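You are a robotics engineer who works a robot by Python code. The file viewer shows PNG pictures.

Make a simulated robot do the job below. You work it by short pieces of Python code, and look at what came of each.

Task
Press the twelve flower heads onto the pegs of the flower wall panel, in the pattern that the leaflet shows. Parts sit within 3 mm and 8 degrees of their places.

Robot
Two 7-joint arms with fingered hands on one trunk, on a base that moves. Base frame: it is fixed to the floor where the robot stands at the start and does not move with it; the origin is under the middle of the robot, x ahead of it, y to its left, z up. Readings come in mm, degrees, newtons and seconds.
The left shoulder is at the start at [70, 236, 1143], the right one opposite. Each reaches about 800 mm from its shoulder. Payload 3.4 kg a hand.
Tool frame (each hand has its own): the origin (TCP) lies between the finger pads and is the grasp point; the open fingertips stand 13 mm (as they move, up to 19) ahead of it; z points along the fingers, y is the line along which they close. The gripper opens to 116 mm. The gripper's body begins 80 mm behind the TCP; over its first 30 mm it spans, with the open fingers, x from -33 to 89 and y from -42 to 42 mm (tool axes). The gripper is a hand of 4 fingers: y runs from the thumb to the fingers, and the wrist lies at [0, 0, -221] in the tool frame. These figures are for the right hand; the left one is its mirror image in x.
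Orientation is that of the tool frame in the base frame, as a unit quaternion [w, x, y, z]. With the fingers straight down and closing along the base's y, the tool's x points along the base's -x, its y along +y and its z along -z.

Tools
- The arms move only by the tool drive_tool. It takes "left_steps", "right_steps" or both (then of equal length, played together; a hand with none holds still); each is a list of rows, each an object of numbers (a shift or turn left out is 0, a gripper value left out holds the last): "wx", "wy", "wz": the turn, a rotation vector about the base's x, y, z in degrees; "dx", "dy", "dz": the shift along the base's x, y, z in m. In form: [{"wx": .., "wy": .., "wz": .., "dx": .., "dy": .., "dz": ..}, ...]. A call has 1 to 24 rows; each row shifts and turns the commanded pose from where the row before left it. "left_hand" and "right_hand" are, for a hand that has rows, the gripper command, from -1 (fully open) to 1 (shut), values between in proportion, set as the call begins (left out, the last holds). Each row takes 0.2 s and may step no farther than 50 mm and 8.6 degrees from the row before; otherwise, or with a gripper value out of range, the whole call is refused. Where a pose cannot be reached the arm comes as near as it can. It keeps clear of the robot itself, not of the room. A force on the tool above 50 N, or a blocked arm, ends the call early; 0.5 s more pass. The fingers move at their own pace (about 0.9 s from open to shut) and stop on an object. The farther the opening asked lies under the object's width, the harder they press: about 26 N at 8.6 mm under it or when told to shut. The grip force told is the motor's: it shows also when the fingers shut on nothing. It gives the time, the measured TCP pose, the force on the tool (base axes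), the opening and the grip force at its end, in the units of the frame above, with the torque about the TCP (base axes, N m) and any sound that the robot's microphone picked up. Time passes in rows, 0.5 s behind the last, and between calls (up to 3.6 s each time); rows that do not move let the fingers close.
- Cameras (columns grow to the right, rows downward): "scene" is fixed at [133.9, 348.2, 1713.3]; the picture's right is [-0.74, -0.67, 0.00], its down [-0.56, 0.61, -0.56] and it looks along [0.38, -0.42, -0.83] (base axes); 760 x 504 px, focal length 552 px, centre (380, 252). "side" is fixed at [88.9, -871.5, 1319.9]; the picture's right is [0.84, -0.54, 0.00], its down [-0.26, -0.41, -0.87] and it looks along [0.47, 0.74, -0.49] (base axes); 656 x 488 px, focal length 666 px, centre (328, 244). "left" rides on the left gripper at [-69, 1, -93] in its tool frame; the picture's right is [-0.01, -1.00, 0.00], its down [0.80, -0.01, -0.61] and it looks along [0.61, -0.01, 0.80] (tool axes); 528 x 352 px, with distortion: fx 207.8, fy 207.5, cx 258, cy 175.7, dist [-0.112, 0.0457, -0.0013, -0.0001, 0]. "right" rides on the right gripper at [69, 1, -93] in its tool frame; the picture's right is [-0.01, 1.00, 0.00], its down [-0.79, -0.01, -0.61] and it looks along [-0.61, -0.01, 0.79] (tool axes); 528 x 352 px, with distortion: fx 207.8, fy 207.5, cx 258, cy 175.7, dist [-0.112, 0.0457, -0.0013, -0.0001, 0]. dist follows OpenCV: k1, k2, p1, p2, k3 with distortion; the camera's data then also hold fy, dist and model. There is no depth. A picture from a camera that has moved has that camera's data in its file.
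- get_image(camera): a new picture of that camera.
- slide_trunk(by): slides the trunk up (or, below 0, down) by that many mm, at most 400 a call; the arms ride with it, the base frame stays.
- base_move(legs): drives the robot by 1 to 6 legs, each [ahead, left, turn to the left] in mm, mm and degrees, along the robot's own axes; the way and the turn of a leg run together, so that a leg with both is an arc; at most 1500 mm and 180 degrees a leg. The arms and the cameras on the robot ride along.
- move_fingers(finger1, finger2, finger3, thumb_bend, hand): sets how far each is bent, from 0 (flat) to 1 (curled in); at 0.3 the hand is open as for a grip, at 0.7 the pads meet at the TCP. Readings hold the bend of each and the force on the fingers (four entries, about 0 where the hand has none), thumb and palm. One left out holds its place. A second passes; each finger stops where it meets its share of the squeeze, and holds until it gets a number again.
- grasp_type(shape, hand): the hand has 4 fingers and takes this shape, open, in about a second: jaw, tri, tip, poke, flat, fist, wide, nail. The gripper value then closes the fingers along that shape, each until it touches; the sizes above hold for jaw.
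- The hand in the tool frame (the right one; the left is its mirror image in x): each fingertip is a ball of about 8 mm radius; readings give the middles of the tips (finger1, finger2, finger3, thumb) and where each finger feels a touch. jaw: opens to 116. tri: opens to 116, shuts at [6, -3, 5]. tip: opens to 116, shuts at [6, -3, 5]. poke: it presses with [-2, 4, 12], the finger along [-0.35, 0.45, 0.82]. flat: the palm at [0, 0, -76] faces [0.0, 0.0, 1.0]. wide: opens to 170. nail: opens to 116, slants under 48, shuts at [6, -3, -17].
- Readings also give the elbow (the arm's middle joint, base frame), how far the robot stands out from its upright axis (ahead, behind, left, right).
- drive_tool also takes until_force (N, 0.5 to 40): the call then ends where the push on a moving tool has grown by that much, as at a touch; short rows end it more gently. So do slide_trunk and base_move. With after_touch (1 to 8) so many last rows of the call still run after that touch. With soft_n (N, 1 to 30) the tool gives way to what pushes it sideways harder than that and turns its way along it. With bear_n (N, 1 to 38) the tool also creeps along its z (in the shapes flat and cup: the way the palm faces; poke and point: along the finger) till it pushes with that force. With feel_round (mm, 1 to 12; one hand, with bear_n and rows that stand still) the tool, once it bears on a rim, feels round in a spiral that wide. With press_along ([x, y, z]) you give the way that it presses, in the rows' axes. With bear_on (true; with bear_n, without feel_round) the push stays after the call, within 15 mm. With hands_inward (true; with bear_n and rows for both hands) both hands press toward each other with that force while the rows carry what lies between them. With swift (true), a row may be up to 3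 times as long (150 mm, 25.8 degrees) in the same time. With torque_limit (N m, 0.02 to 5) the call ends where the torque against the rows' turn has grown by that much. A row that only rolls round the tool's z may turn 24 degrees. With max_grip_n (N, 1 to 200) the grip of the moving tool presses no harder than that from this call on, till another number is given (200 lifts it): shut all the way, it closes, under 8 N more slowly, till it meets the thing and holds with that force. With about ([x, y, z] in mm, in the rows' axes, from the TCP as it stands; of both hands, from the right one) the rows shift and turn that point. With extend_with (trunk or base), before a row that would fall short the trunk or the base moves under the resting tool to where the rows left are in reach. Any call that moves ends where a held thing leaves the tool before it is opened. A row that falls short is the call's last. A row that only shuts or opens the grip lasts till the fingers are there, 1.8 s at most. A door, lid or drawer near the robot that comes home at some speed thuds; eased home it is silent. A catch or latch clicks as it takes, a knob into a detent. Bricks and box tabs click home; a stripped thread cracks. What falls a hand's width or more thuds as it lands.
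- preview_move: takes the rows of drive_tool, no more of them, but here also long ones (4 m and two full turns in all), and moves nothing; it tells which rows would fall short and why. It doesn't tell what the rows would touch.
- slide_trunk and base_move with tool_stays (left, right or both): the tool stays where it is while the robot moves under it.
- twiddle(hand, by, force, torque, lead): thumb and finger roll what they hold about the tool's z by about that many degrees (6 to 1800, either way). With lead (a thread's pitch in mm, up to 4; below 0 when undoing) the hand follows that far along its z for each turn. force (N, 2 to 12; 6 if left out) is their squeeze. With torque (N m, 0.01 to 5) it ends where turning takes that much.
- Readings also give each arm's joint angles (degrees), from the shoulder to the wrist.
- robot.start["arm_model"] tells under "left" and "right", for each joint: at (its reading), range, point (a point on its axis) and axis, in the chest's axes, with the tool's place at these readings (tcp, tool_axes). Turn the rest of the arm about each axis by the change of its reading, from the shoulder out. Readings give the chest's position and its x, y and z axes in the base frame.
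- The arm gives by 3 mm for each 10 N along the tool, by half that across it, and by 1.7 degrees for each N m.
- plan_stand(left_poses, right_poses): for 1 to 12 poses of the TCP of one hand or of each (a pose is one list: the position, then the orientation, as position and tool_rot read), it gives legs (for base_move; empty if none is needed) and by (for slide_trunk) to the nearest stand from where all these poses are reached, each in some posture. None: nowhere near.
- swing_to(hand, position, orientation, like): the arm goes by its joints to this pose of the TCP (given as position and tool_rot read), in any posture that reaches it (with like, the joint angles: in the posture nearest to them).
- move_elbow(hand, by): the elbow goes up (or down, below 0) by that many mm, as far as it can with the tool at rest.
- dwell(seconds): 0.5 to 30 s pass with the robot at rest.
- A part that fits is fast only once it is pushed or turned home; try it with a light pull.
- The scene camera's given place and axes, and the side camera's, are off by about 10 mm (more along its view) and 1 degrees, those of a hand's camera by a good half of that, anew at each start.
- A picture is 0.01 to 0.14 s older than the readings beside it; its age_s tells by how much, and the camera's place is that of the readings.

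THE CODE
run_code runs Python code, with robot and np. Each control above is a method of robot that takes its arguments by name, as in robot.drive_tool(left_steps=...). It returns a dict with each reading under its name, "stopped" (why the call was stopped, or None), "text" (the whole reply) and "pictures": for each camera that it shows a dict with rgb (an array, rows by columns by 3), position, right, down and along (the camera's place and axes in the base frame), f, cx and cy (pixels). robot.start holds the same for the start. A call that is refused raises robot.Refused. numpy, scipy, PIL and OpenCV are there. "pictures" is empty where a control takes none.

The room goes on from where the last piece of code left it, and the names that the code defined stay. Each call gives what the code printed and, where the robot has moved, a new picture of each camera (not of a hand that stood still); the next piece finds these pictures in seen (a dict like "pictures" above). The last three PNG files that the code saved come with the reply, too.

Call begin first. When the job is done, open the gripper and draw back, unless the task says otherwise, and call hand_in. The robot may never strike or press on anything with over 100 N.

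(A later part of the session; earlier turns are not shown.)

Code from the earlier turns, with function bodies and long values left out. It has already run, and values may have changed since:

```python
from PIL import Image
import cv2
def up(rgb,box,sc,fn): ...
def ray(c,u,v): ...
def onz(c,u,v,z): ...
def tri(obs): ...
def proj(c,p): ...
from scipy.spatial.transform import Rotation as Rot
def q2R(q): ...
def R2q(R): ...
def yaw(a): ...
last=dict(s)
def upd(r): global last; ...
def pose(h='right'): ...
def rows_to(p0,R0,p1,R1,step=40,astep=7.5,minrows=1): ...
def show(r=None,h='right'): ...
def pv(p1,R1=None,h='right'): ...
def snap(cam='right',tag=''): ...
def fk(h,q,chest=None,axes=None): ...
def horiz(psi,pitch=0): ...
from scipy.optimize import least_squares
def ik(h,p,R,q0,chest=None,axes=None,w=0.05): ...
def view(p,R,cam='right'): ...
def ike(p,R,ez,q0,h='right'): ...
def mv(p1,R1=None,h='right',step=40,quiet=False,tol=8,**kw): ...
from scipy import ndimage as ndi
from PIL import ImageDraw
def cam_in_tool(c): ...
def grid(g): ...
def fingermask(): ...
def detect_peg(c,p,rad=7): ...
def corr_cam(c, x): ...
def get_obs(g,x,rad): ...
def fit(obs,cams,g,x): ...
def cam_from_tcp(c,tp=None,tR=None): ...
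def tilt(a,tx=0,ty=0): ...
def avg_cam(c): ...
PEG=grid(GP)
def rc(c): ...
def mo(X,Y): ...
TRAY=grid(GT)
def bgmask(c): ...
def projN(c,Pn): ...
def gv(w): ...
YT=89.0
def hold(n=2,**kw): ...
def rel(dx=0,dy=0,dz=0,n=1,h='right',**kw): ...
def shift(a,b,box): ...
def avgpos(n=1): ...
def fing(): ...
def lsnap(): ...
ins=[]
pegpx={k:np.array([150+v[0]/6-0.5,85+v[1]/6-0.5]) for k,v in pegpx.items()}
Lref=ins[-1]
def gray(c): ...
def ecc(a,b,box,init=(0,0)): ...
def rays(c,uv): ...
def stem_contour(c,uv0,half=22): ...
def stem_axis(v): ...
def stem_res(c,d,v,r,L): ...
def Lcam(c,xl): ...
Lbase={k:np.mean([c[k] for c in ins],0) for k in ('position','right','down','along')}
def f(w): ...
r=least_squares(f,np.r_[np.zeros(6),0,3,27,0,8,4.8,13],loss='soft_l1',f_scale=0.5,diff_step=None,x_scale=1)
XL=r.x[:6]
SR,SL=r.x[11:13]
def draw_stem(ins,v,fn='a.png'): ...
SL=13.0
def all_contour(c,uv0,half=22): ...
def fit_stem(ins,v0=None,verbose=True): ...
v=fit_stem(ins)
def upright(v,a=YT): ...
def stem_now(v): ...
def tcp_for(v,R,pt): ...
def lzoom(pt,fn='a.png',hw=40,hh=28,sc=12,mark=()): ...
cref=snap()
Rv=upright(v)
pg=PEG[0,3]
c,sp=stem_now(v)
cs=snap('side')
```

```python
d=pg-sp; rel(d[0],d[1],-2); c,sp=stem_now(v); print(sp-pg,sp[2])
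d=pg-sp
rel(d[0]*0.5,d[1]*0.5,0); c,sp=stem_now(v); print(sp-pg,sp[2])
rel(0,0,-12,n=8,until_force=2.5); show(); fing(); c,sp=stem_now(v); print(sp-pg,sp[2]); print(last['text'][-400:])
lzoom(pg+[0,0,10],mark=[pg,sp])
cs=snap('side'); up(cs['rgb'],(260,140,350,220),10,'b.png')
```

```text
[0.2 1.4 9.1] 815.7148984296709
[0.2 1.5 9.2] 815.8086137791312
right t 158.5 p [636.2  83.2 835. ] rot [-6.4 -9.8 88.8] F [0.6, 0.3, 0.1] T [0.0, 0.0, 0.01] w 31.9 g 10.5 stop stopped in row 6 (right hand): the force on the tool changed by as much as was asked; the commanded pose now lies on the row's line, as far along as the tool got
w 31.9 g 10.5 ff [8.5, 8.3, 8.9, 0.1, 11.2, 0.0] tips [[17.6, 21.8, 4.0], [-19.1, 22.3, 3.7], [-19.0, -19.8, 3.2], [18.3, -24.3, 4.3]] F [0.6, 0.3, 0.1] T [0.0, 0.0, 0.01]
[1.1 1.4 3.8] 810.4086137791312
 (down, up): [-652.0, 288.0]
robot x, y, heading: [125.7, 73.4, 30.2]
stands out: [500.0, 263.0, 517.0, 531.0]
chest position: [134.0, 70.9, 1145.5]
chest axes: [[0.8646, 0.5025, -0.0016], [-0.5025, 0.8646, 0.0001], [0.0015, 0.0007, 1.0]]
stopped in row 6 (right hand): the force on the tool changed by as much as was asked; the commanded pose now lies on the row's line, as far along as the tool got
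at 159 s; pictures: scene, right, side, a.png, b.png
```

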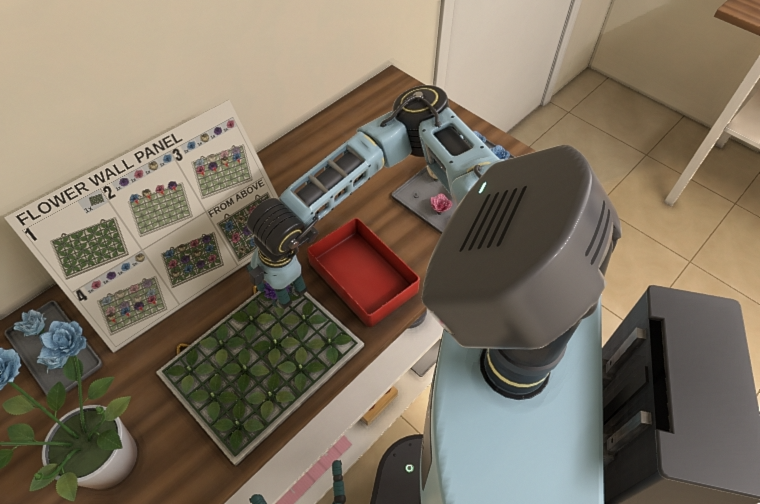

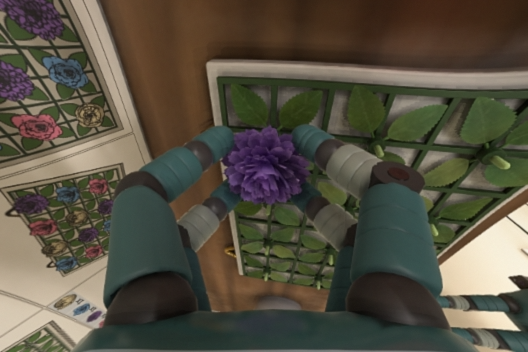

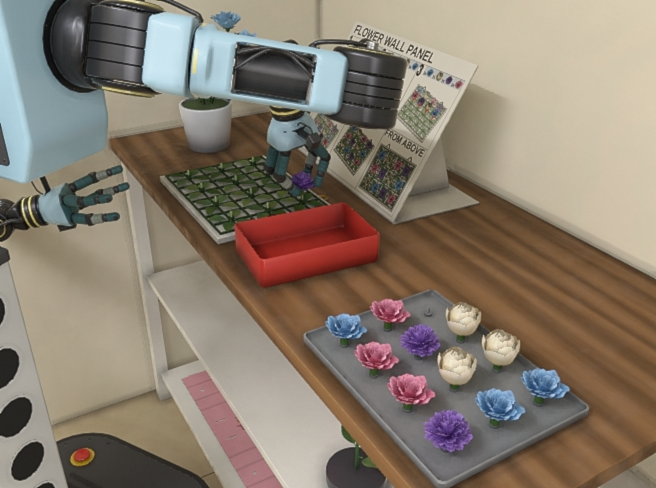

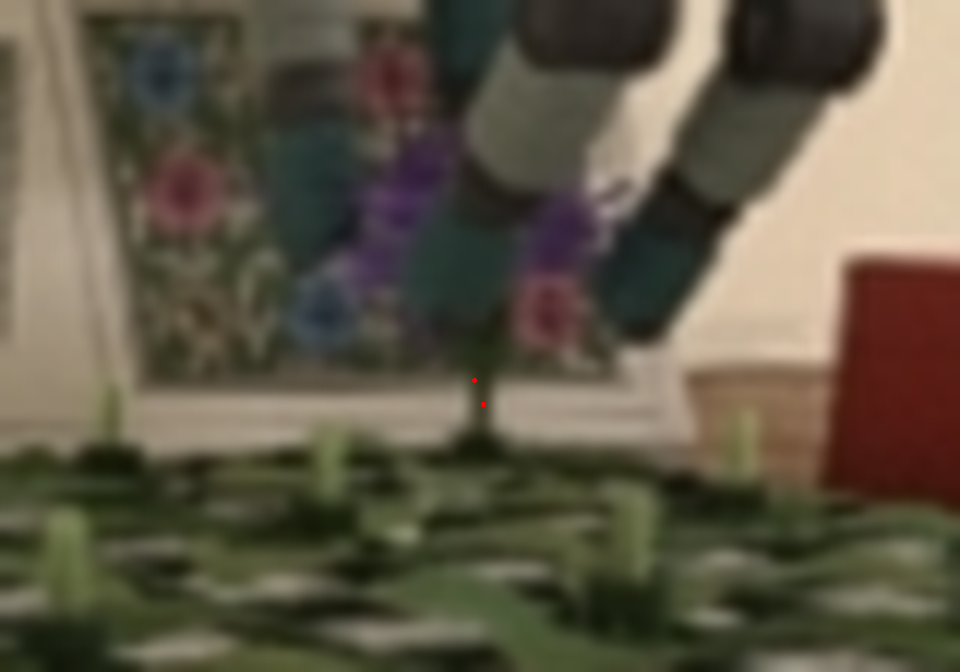

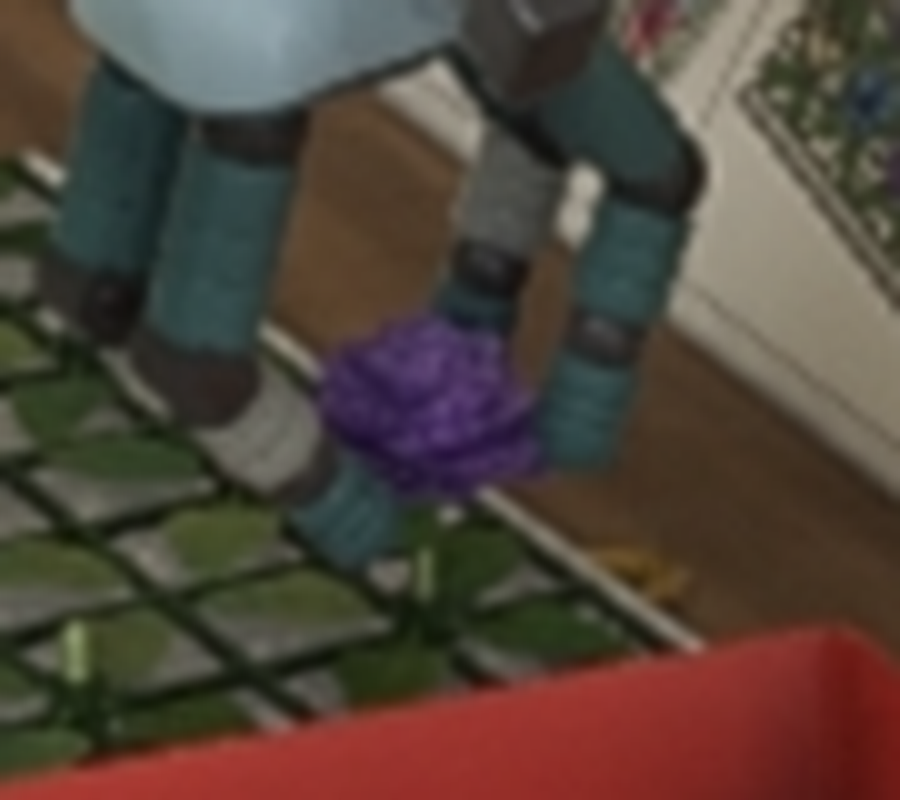

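```python
cb=snap()
rel(-1.0,-1.3,0.3); c,sp=stem_now(v); print(sp-pg,sp[2]); fing()
hold(4,bear_n=10,feel_round=3,press_along=[0,0,-1]); show(); fing(); print(last['text'][-600:])
c,sp=stem_now(v); print(sp-pg,sp[2], ecc(cb,c,(228,135,300,195)))
lzoom(pg+[0,0,10],mark=[pg,sp])
cs=snap('side'); up(cs['rgb'],(260,140,350,220),10,'b.png')
```

```text
[-0.8 -0.3  5. ] 811.6110467740959
w 32.7 g 8.3 ff [7.5, 7.0, 7.7, 0.1, 9.7, 0.1] tips [[17.6, 21.8, 4.0], [-19.1, 22.3, 3.7], [-18.3, -20.7, 4.7], [19.1, -24.2, 4.0]] F [-0.2, -0.3, -0.7] T [0.04, 0.01, 0.0]
right t 163.2 p [633.7  82.2 809.7] rot [-7. -8. 89.] F [-1.8, -0.8, 2.7] T [0.01, 0.02, 0.01] w 0.0 g 11.9 stop stopped in row 4 (right hand): it sank and bears again, or is held from two sides; the commanded pose is now the measured one
w 0.0 g 11.9 ff [0.0, 0.0, 0.0, 0.0, 0.1, 0.0] tips [[19.5, 1.2, 2.9], [-18.9, 3.6, 3.8], [-19.1, -5.9, 3.6], [19.6, -5.0, 4.2]] F [-1.8, -0.8, 2.7] T [0.01, 0.02, 0.01]
 angles: [67.6, 60.5, -86.1, 116.1, -116.6, 79.8, 89.0]
right_elbow: [553.1, -218.7, 1085.7]
right joints allow a turn about the tool's z of: [80.0, -260.0]
the right tool went since the first touch: [-1.1, -0.2, -23.9]
trunk travel left (down, up): [-651.0, 289.0]
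robot x, y, heading: [125.7, 73.4, 30.2]
stands out: [489.0, 263.0, 517.0, 525.0]
chest position: [133.5, 70.6, 1145.4]
chest axes: [[0.8646, 0.5025, -0.0011], [-0.5025, 0.8646, 0.0001], [0.001, 0.0005, 1.0]]
stopped in row 4 (right hand): it sank and bears again, or is held from two sides; the commanded pose is now the measured one
Traceback (most recent call last):
  File "code38", line 5, in <module>
    c,sp=stem_now(v); print(sp-pg,sp[2], ecc(cb,c,(228,135,300,195)))
                                         ~~~^^^^^^^^^^^^^^^^^^^^^^^^
  File "code34", line 9, in ecc
    cc,w=cv2.findTransformECC(A,B,w,cv2.MOTION_TRANSLATION,(3,100,1e-5),None,3); return w[:,2].astype(float),cc
         ~~~~~~~~~~~~~~~~~~~~^^^^^^^^^^^^^^^^^^^^^^^^^^^^^^^^^^^^^^^^^^^^^^^^^^
cv2.error: OpenCV(4.12.0) /io/opencv/modules/video/src/ecc.cpp:589: error: (-7:Iterations do not converge) The algorithm stopped before its convergence. The correlation is going to be minimized. Images may be uncorrelated or non-overlapped in function 'findTransformECC'
at 163 s; pictures: scene, right, side
```

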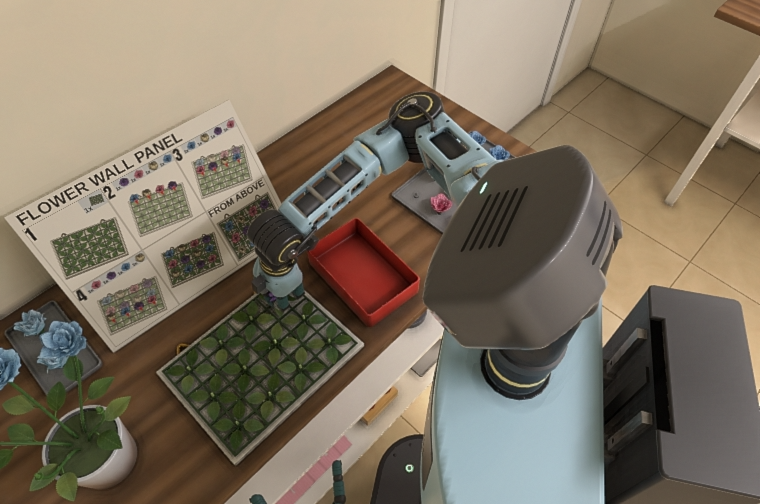

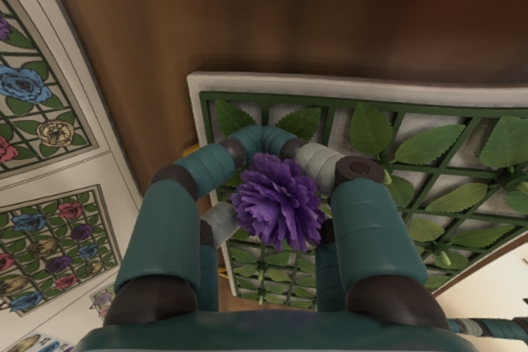

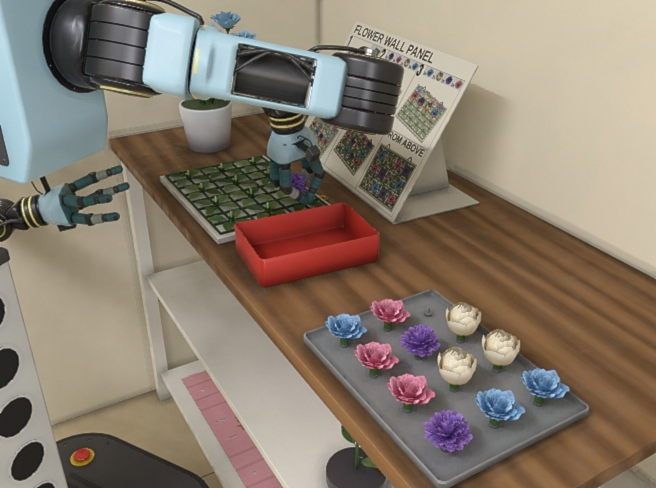

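```python
lzoom(pg+[0,0,14],mark=[pg])
cs=snap('side'); up(cs['rgb'],(260,140,350,220),10,'b.png')
c=snap(); cc=rc(c)
im=Image.fromarray(c['rgb']).crop((164,90,364,280)).resize((1000,950),Image.LANCZOS); D=ImageDraw.Draw(im)
for z in (801,812,823,833,843):
    q=(proj(cc,[pg[0],pg[1],z])-[164,90]+0.5)*5; D.ellipse([q[0]-4,q[1]-4,q[0]+4,q[1]+4],fill=(255,255,0))
im.save('c.png'); print(last['text'][600:])
```

```text
0.709, -0.055]
right_force: [-1.8, -0.8, 2.7]
right_mean force: [-0.34, -0.26, 3.57]
right_ft_torque: [0.01, 0.02, 0.01]
right_width: 0.0
right_grip_force: 11.9
right_shape: jaw
right_bend: [0.73, 0.73, 0.71, 0.72]
right_finger forces: [0.0, 0.0, 0.0, 0.0, 0.1, 0.0]
right_fingertips: [[19.5, 1.2, 2.9], [-18.9, 3.6, 3.8], [-19.1, -5.9, 3.6], [19.6, -5.0, 4.2]]
right_joint angles: [67.6, 60.5, -86.1, 116.1, -116.6, 79.8, 89.0]
right_elbow: [553.1, -218.7, 1085.7]
right joints allow a turn about the tool's z of: [80.0, -260.0]
the right tool went since the first touch: [-1.1, -0.2, -23.9]
trunk travel left (down, up): [-651.0, 289.0]
robot x, y, heading: [125.7, 73.4, 30.2]
stands out: [489.0, 263.0, 517.0, 525.0]
chest position: [133.5, 70.6, 1145.4]
chest axes: [[0.8646, 0.5025, -0.0011], [-0.5025, 0.8646, 0.0001], [0.001, 0.0005, 1.0]]
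stopped in row 4 (right hand): it sank and bears again, or is held from two sides; the commanded pose is now the measured one
at 163 s; pictures: a.png, b.png, c.png
```

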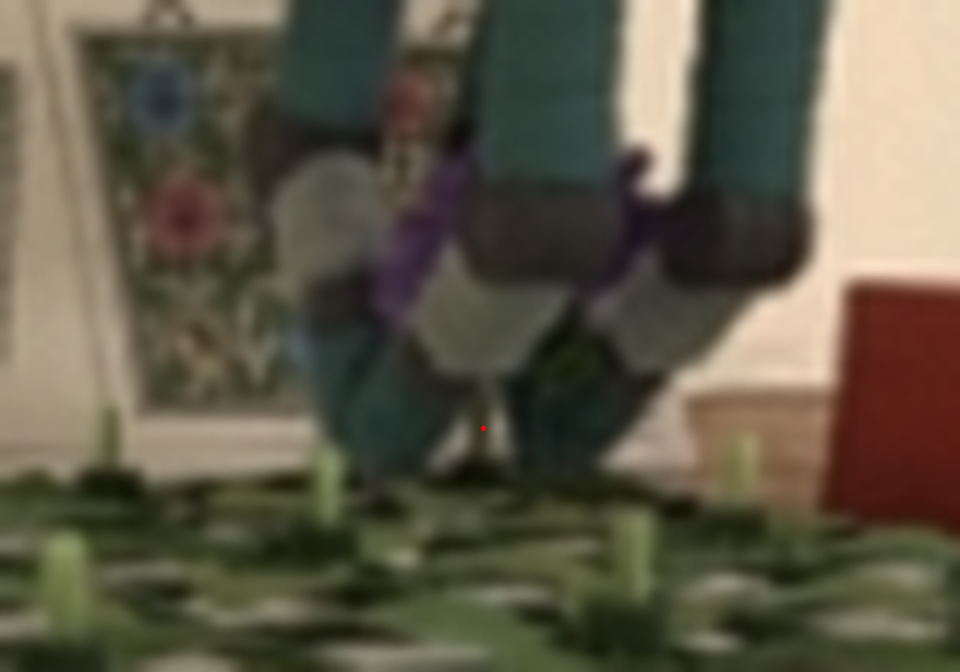

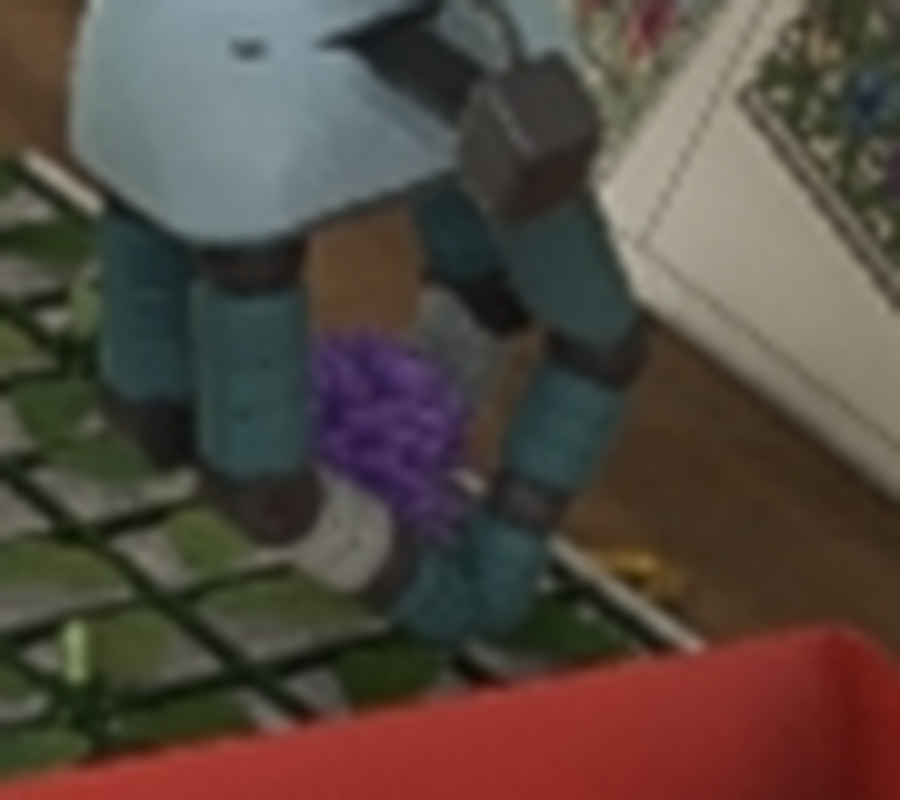

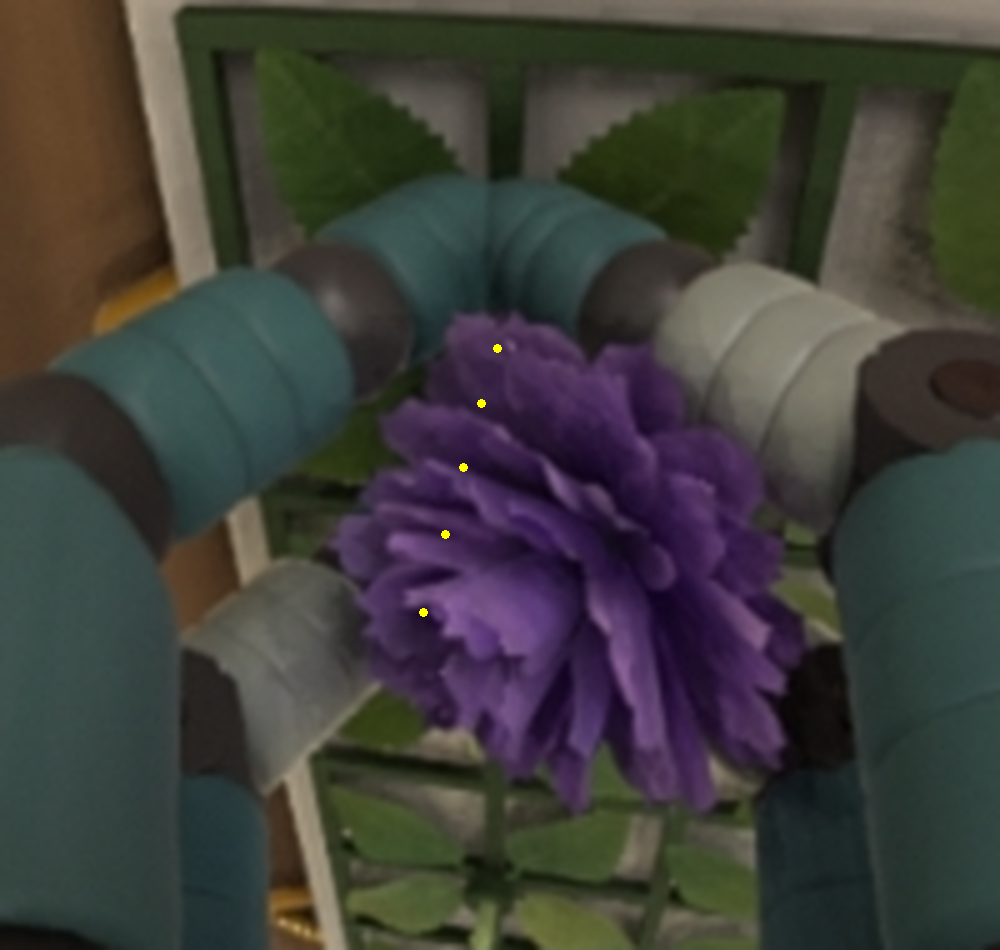

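```python
rel(0,0,10,n=4); show()
rel(0,0,55,n=8); show(); fing()
c=snap(); up(c['rgb'],(164,90,364,280),4,'c.png')
lzoom(pose()[0],hw=50,hh=40,sc=9)
```

```text
right t 164.4 p [634.   81.1 820. ] rot [-7. -8. 89.] F [-0.5, 0.3, 0.4] T [0.0, -0.01, 0.01] w 0.0 g 12.4 stop None
right t 166.5 p [633.1  81.3 873.5] rot [-7. -8. 89.] F [-0.5, -0.3, 0.9] T [0.02, -0.02, 0.03] w 0.0 g 12.2 stop None
w 0.0 g 12.2 ff [0.0, 0.1, 0.1, 0.0, 0.1, 0.0] tips [[19.5, 1.2, 2.9], [-18.9, 3.6, 3.8], [-19.1, -5.9, 3.6], [19.6, -5.0, 4.2]] F [-0.5, -0.3, 0.9] T [0.02, -0.02, 0.03]
at 167 s; pictures: scene, right, side, c.png, a.png
```

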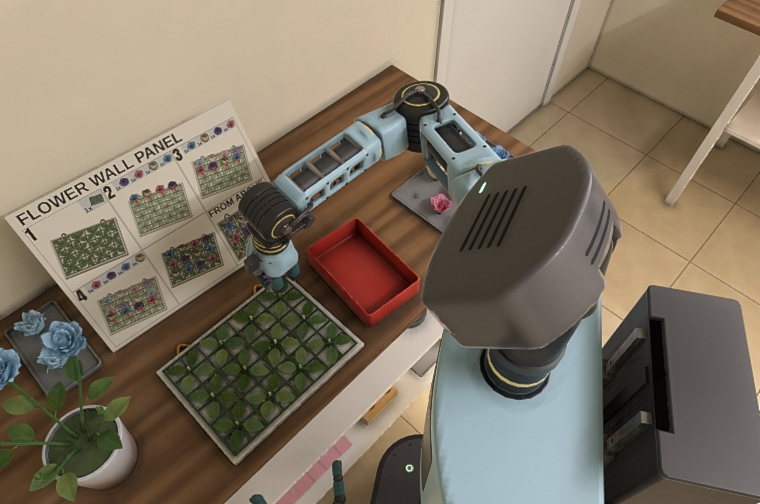

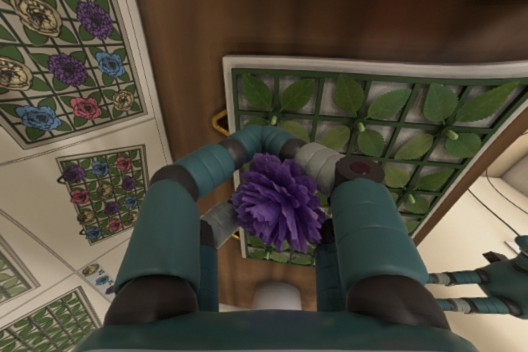

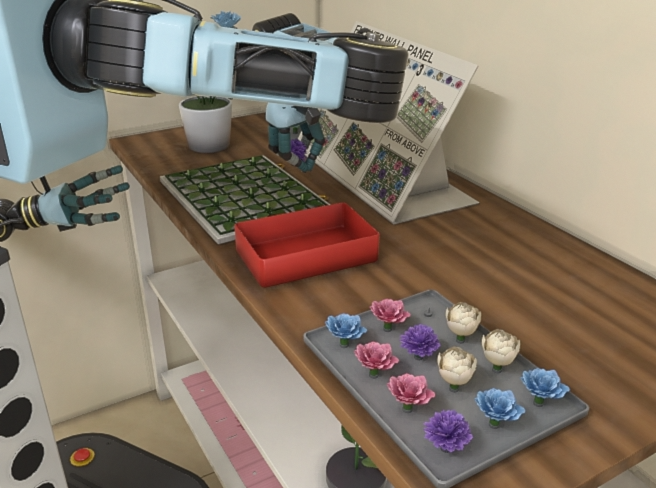

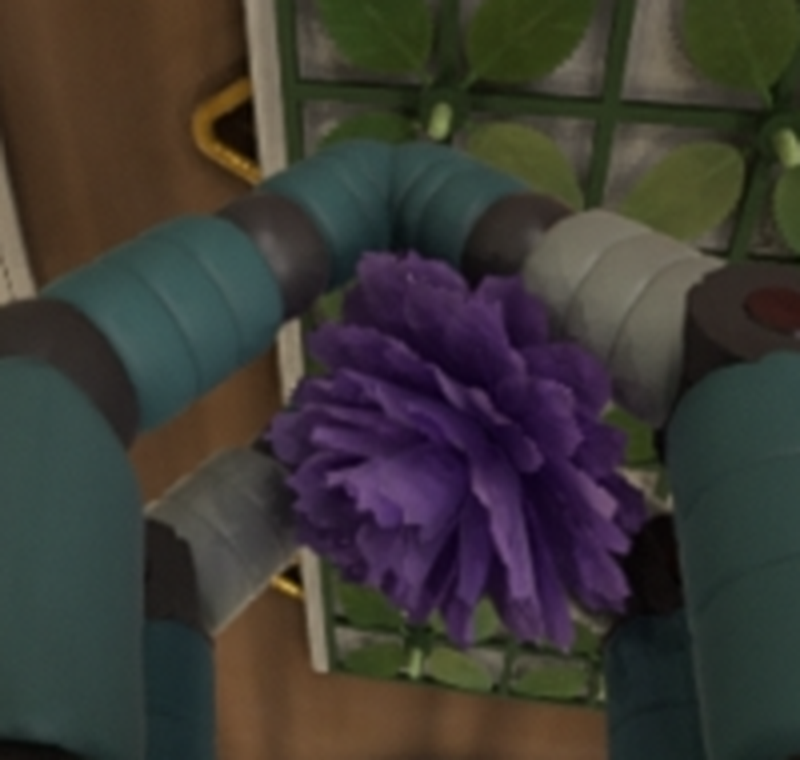

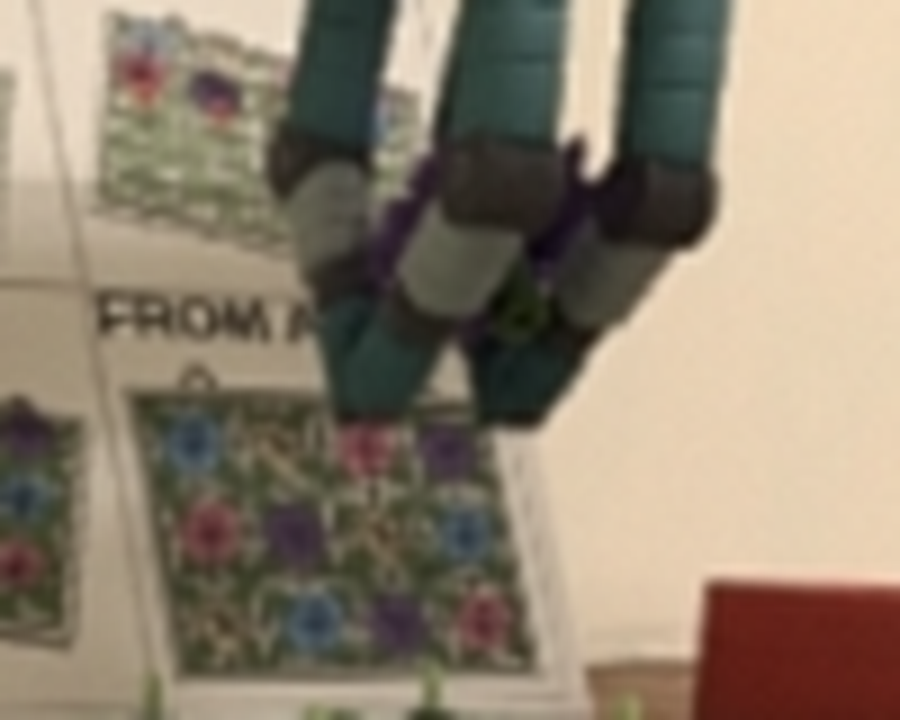

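```python
p0,R0=pose()
Rc=Rot.from_euler('z',150,degrees=True)*R0
mv([650,-100,880],R0,step=20,quiet=True)
rows=rows_to(*pose(),[730,-230,860],Rc,astep=6.5); print(len(rows),robot.preview_move(right_steps=rows)['text'][:200])
upd(robot.drive_tool(right_steps=rows)); show(); print(last['right_joint angles'])
mv([730,-230,815],yaw(239),step=10)
rel(0,0,-30,n=10,until_force=2.5); show(); c,p=avgpos(); print(p)
cs=snap('side'); up(cs['rgb'],(400,190,540,310),7,'b.png')
```

```text
24 every row is in reach
right fingertips at the last pose, as now bent (base frame): [[743.0, -214.0, 857.0], [725.0, -248.0, 857.0], [718.0, -243.0, 858.0], [737.0, -211.0, 857.0]]
right t 174.6 p [ 733.1 -231.1  860.1] rot [  -6.9   10.  -120.3] F [0.0, 0.8, 0.0] T [0.0, -0.01, 0.0] w 0.0 g 11.8 stop None
[63.8, 89.3, -74.6, 78.8, -81.2, 86.5, -130.7]
right t 176.1 p [ 729.2 -228.8  815.4] rot [   0.3    0.  -120.8] F [0.3, 0.2, -0.7] T [-0.01, 0.02, 0.0] w 0.0 g 12.1 stop None
right t 178.4 p [ 728.8 -230.   794.3] rot [   0.3    0.  -120.8] F [0.1, 0.3, 0.6] T [-0.02, -0.02, 0.02] w 0.0 g 11.3 stop stopped in row 9 (right hand): the force on the tool changed by as much as was asked; the commanded pose now lies on the row's line, as far along as the tool got
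[ 728.5 -229.1  794. ]
at 178 s; pictures: scene, right, side, b.png
```

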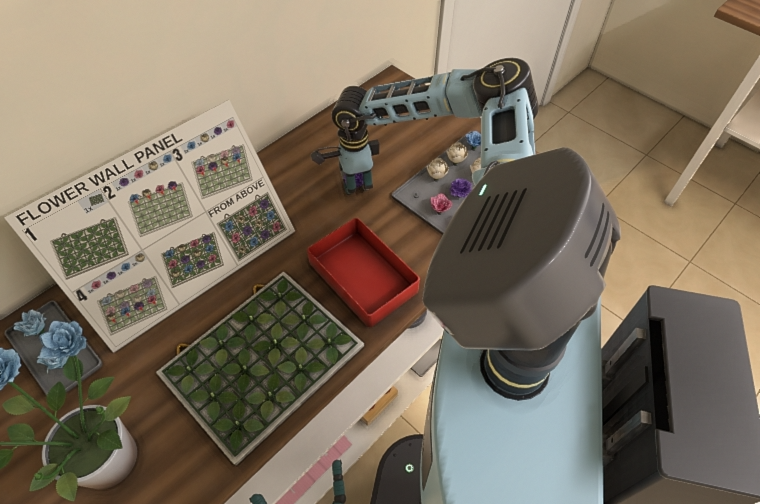

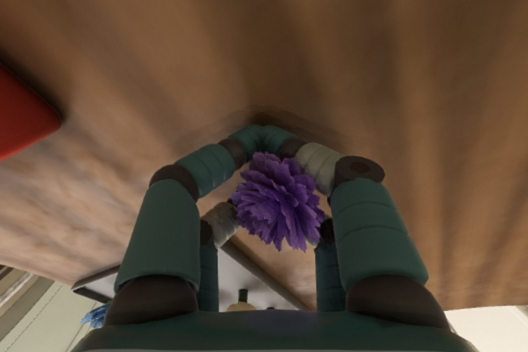

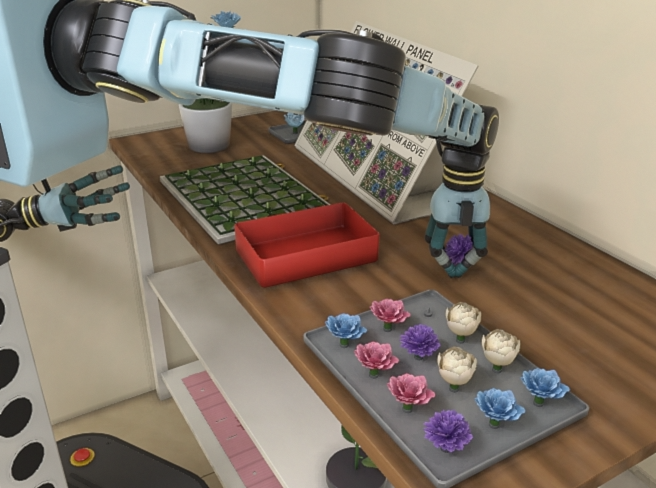

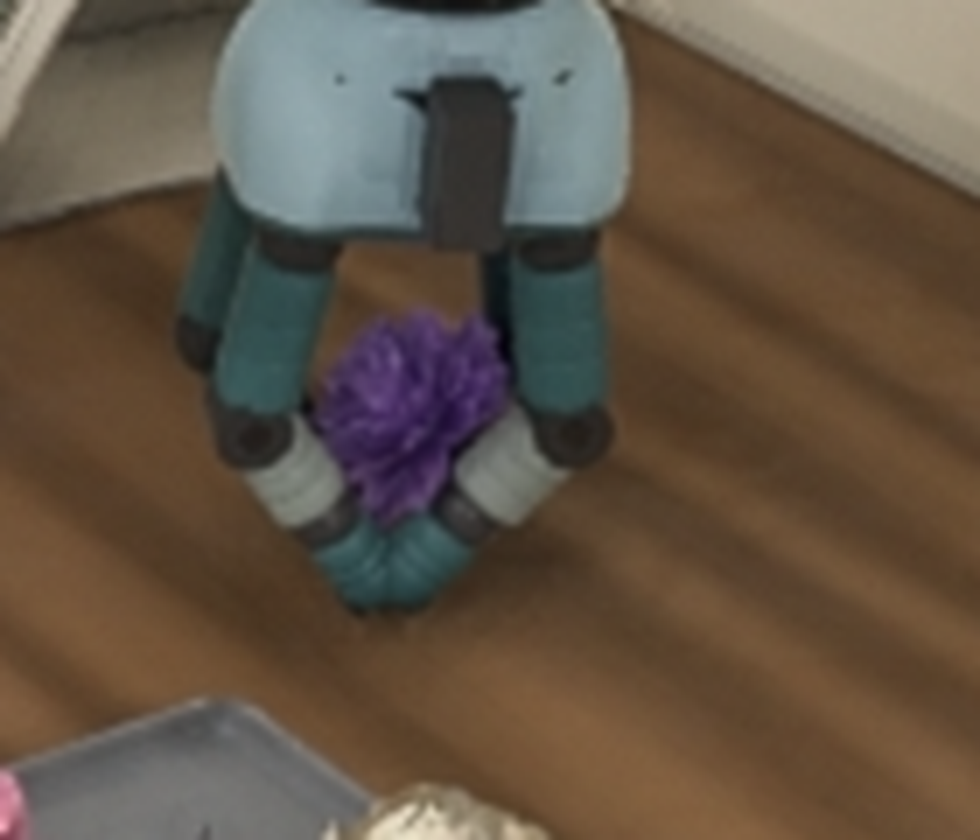

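```python
rel(0,0,3.5)
fr=[]
for w in (4,10,16,22,28,36,46,60):
    hold(2,right_hand=gv(w)); fr.append(snap('side')); print(w,last['right_width'],last['right_finger forces'],last['right_force'])
W=Image.new('RGB',(1600,900))
for i,k in enumerate(fr): W.paste(Image.fromarray(k['rgb']).crop((418,210,498,300)).resize((400,450),Image.LANCZOS),(400*(i%4),450*(i//4)))
W.save('a.png')
```

```text
4 3.4 [0.1, 0.0, 0.1, 0.1, 0.0, 0.1] [-0.2, 0.3, 0.5]
10 9.2 [0.0, 0.1, 0.1, 0.1, 0.1, 0.0] [1.0, 0.2, 0.2]
16 14.9 [0.0, 0.1, 0.1, 0.0, 0.0, 0.1] [-0.2, -0.1, -0.7]
22 20.6 [0.1, 0.0, 0.1, 0.0, 0.0, 0.1] [-0.1, 0.0, 0.3]
28 26.3 [0.0, 0.1, 0.0, 0.0, 0.0, 0.0] [-0.5, 0.6, -0.3]
36 34.2 [0.0, 0.0, 0.0, 0.0, 0.0, 0.0] [0.2, -0.2, 0.9]
46 44.7 [0.1, 0.0, 0.0, 0.0, 0.1, 0.1] [-0.4, 0.8, 0.0]
60 59.3 [0.1, 0.0, 0.0, 0.0, 0.0, 0.0] [0.1, 0.5, 0.5]
at 186 s; pictures: scene, right, side, a.png
```

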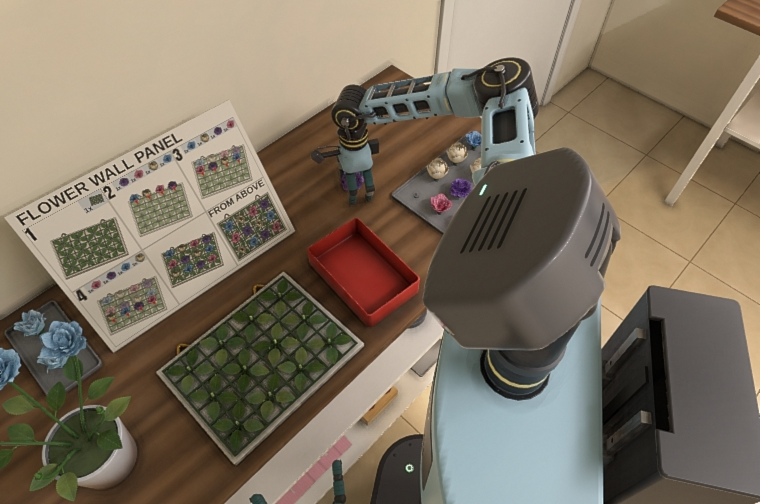

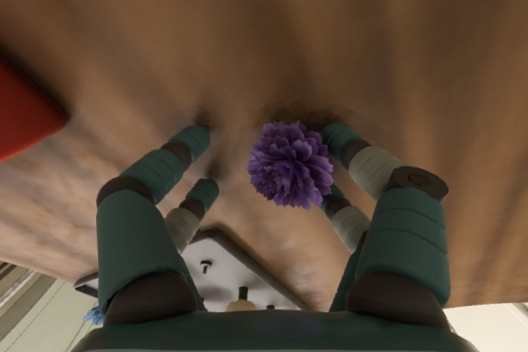

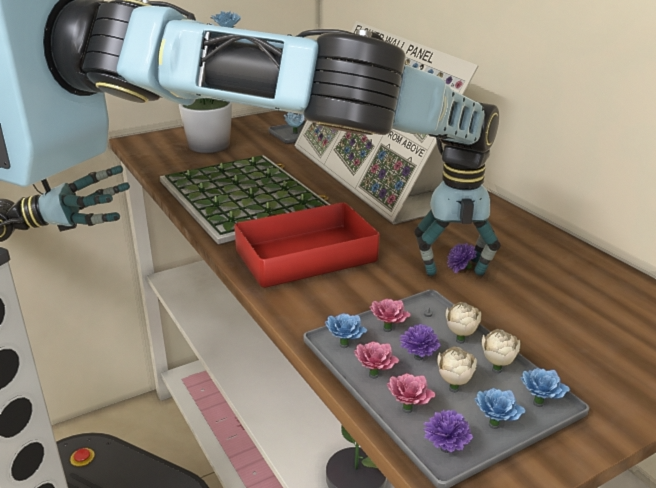

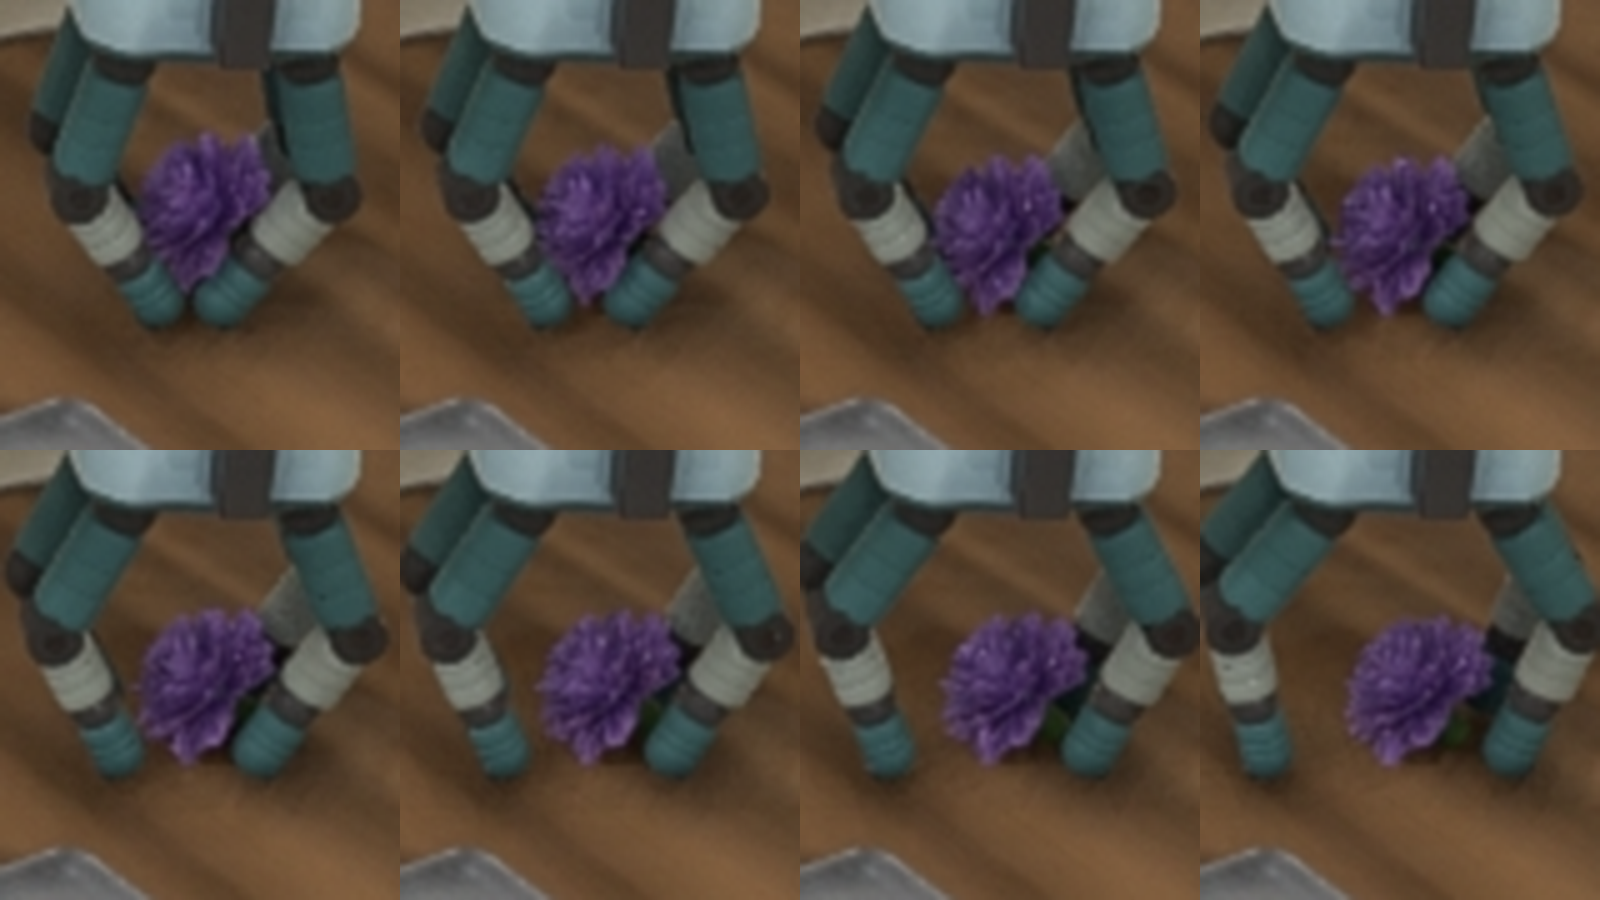

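```python
hold(3,right_hand=gv(90)); rel(0,0,45,n=4); 
lv=[snap()]
for p,a in (([735,-235,840],190),([735,-235,840],140),([735,-235,840],89)):
    mv(p,yaw(a),quiet=True); lv.append(snap())
W=Image.new('RGB',(1600,400))
for i,k in enumerate(lv): W.paste(Image.fromarray(k['rgb']).crop((214,80,314,180)).resize((400,400),Image.LANCZOS),(400*i,0))
W.save('a.png')
mv([735,-235,875],yaw(YT),quiet=True,right_hand=gv(54))
t=TRAY[2,3]; print(t); pv([t[0],t[1],865],yaw(YT))
```

```text
[ 473.4 -510.6  783.5]
every row is in reach
right fingertips at the last pose, as now bent (base frame): [[436.0, -529.0, 861.0], [437.0, -491.0, 862.0], [508.0, -492.0, 861.0], [508.0, -530.0, 862.0]]
at 195 s; pictures: scene, right, side, a.png
```

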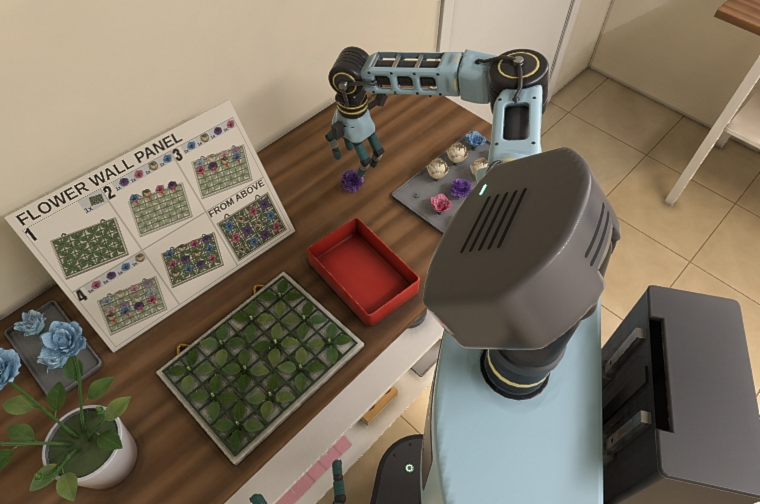

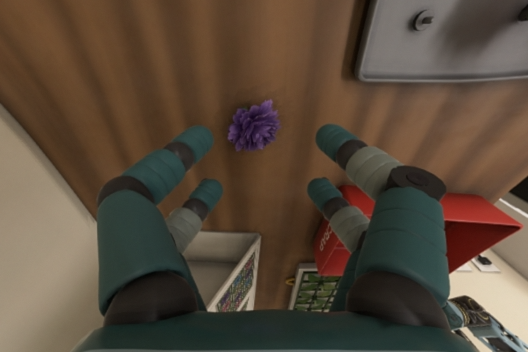

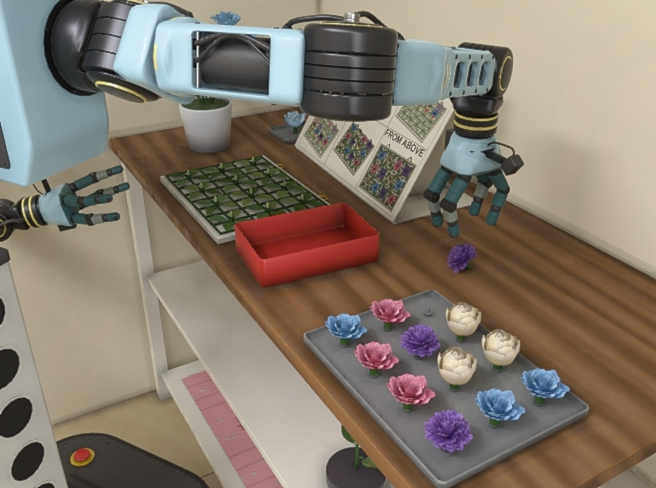

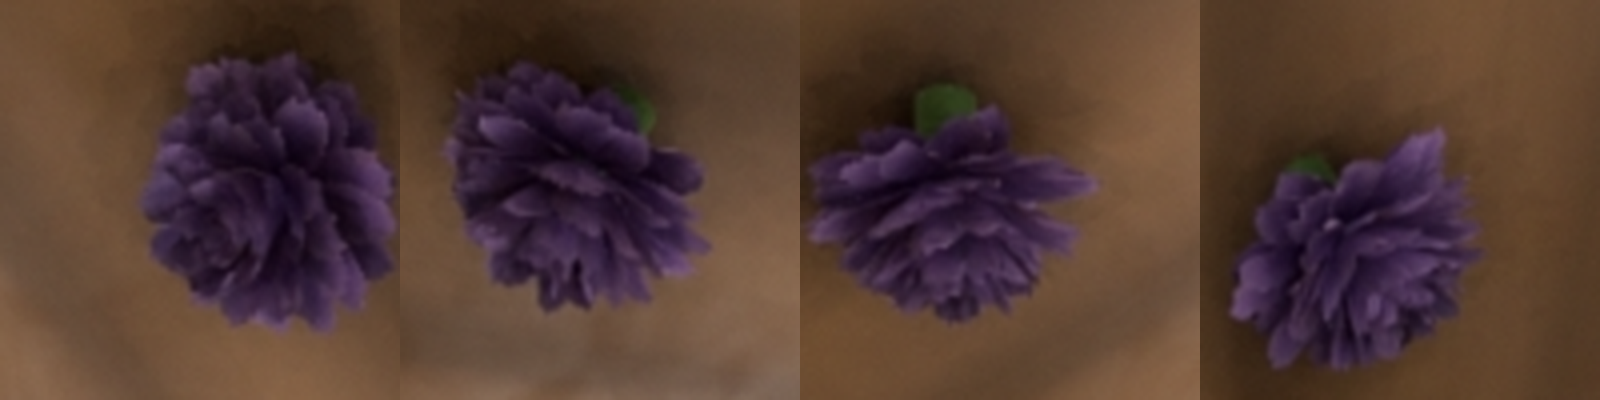

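```python
def goto_fine(pt,tol=0.9,tries=3,**kw):
    for k in range(tries):
        c,p=avgpos(); d=np.array(pt)-p
        if np.abs(d[:2]).max()<tol and abs(d[2])<1.2: return p
        rel(*d,n=max(1,int(np.ceil(np.linalg.norm(d)/12))),**kw)
        if last['stopped']: show(); raise RuntimeError('touch')
    return avgpos()[1]
def profile(t,zs,wopen=54,gn=2):
    fr=[]
    for z in zs:
        p=goto_fine([t[0],t[1],z],until_force=3)
        hold(1,right_hand=1,max_grip_n=gn); hold(2)
        tips=np.array(last['right_fingertips']); R=pose()[1]; W_=p+R.apply(tips)
        print('z',round(p[2],1),'off',(p-t)[:2],'tipz',W_[:,2].mean().round(1),'r',np.linalg.norm(W_[:,:2]-t[:2],axis=1),'ff',last['right_finger forces'],'F',last['right_mean force'])
        if last.get('right_touch'):
            print('     touch-tip',[ (np.array(a)-b).round(1).tolist() if a is not None and len(a)==3 else None for a,b in zip(last['right_touch'],tips)])
        fr.append(snap())
        hold(2,right_hand=gv(wopen))
    W=Image.new('RGB',(400*len(fr),400))
    for i,k in enumerate(fr): W.paste(Image.fromarray(k['rgb']).crop((204,100,324,220)).resize((400,400),Image.LANCZOS),(400*i,0))
    W.save('a.png')
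mv([t[0],t[1],865],yaw(YT))
goto_fine([t[0],t[1],845])
profile(t,[829,825,821,817])
```

```text
right t 198.8 p [ 472.5 -510.8  867.1] rot [ 0.3 -0.8 88.7] F [0.3, 0.5, 0.0] T [-0.01, -0.01, 0.04] w 54.1 g 0.1 stop None
z 829.4 off [-0.4 -0.4] tipz 824.5 r [27.4 25.9 26.3 23.6] ff [1.3, 2.2, 1.3, 0.0, 1.1, 0.1] F [-1.09, 0.27, 2.05]
     touch-tip [[-2.8, -4.2, 3.8], [4.6, 1.2, 8.8], [4.8, 4.3, 1.2], [-6.1, -0.4, 6.8]]
z 825.9 off [ 0.6 -0.3] tipz 821.3 r [29.1 27.  28.5 27.5] ff [2.0, 3.0, 2.1, 0.0, 1.2, 0.0] F [-1.25, 0.37, 2.52]
     touch-tip [[-3.6, -4.5, 3.6], [5.5, 2.9, 9.0], [6.0, 4.5, 1.2], [-1.5, 5.5, 5.0]]
z 819.9 off [-0.5  0.5] tipz 815.7 r [33.4 33.6 28.9 27.1] ff [2.3, 1.1, 2.4, 0.1, 1.5, 0.1] F [0.46, -0.54, 1.0]
     touch-tip [[-4.5, -5.1, 1.9], [4.6, -3.3, 3.6], [4.7, 4.5, 1.5], [-2.7, 5.4, 3.1]]
z 817.0 off [-0.7  0.5] tipz 812.6 r [31.7 36.9 30.  26.8] ff [2.3, 0.9, 2.5, 0.0, 0.8, 0.0] F [-0.55, -0.14, 0.01]
     touch-tip [[-5.7, -3.9, 0.4], [3.3, -3.9, 3.7], [2.9, 6.0, 0.8], [-6.5, 3.6, -1.3]]
at 219 s; pictures: scene, right, side, a.png
```

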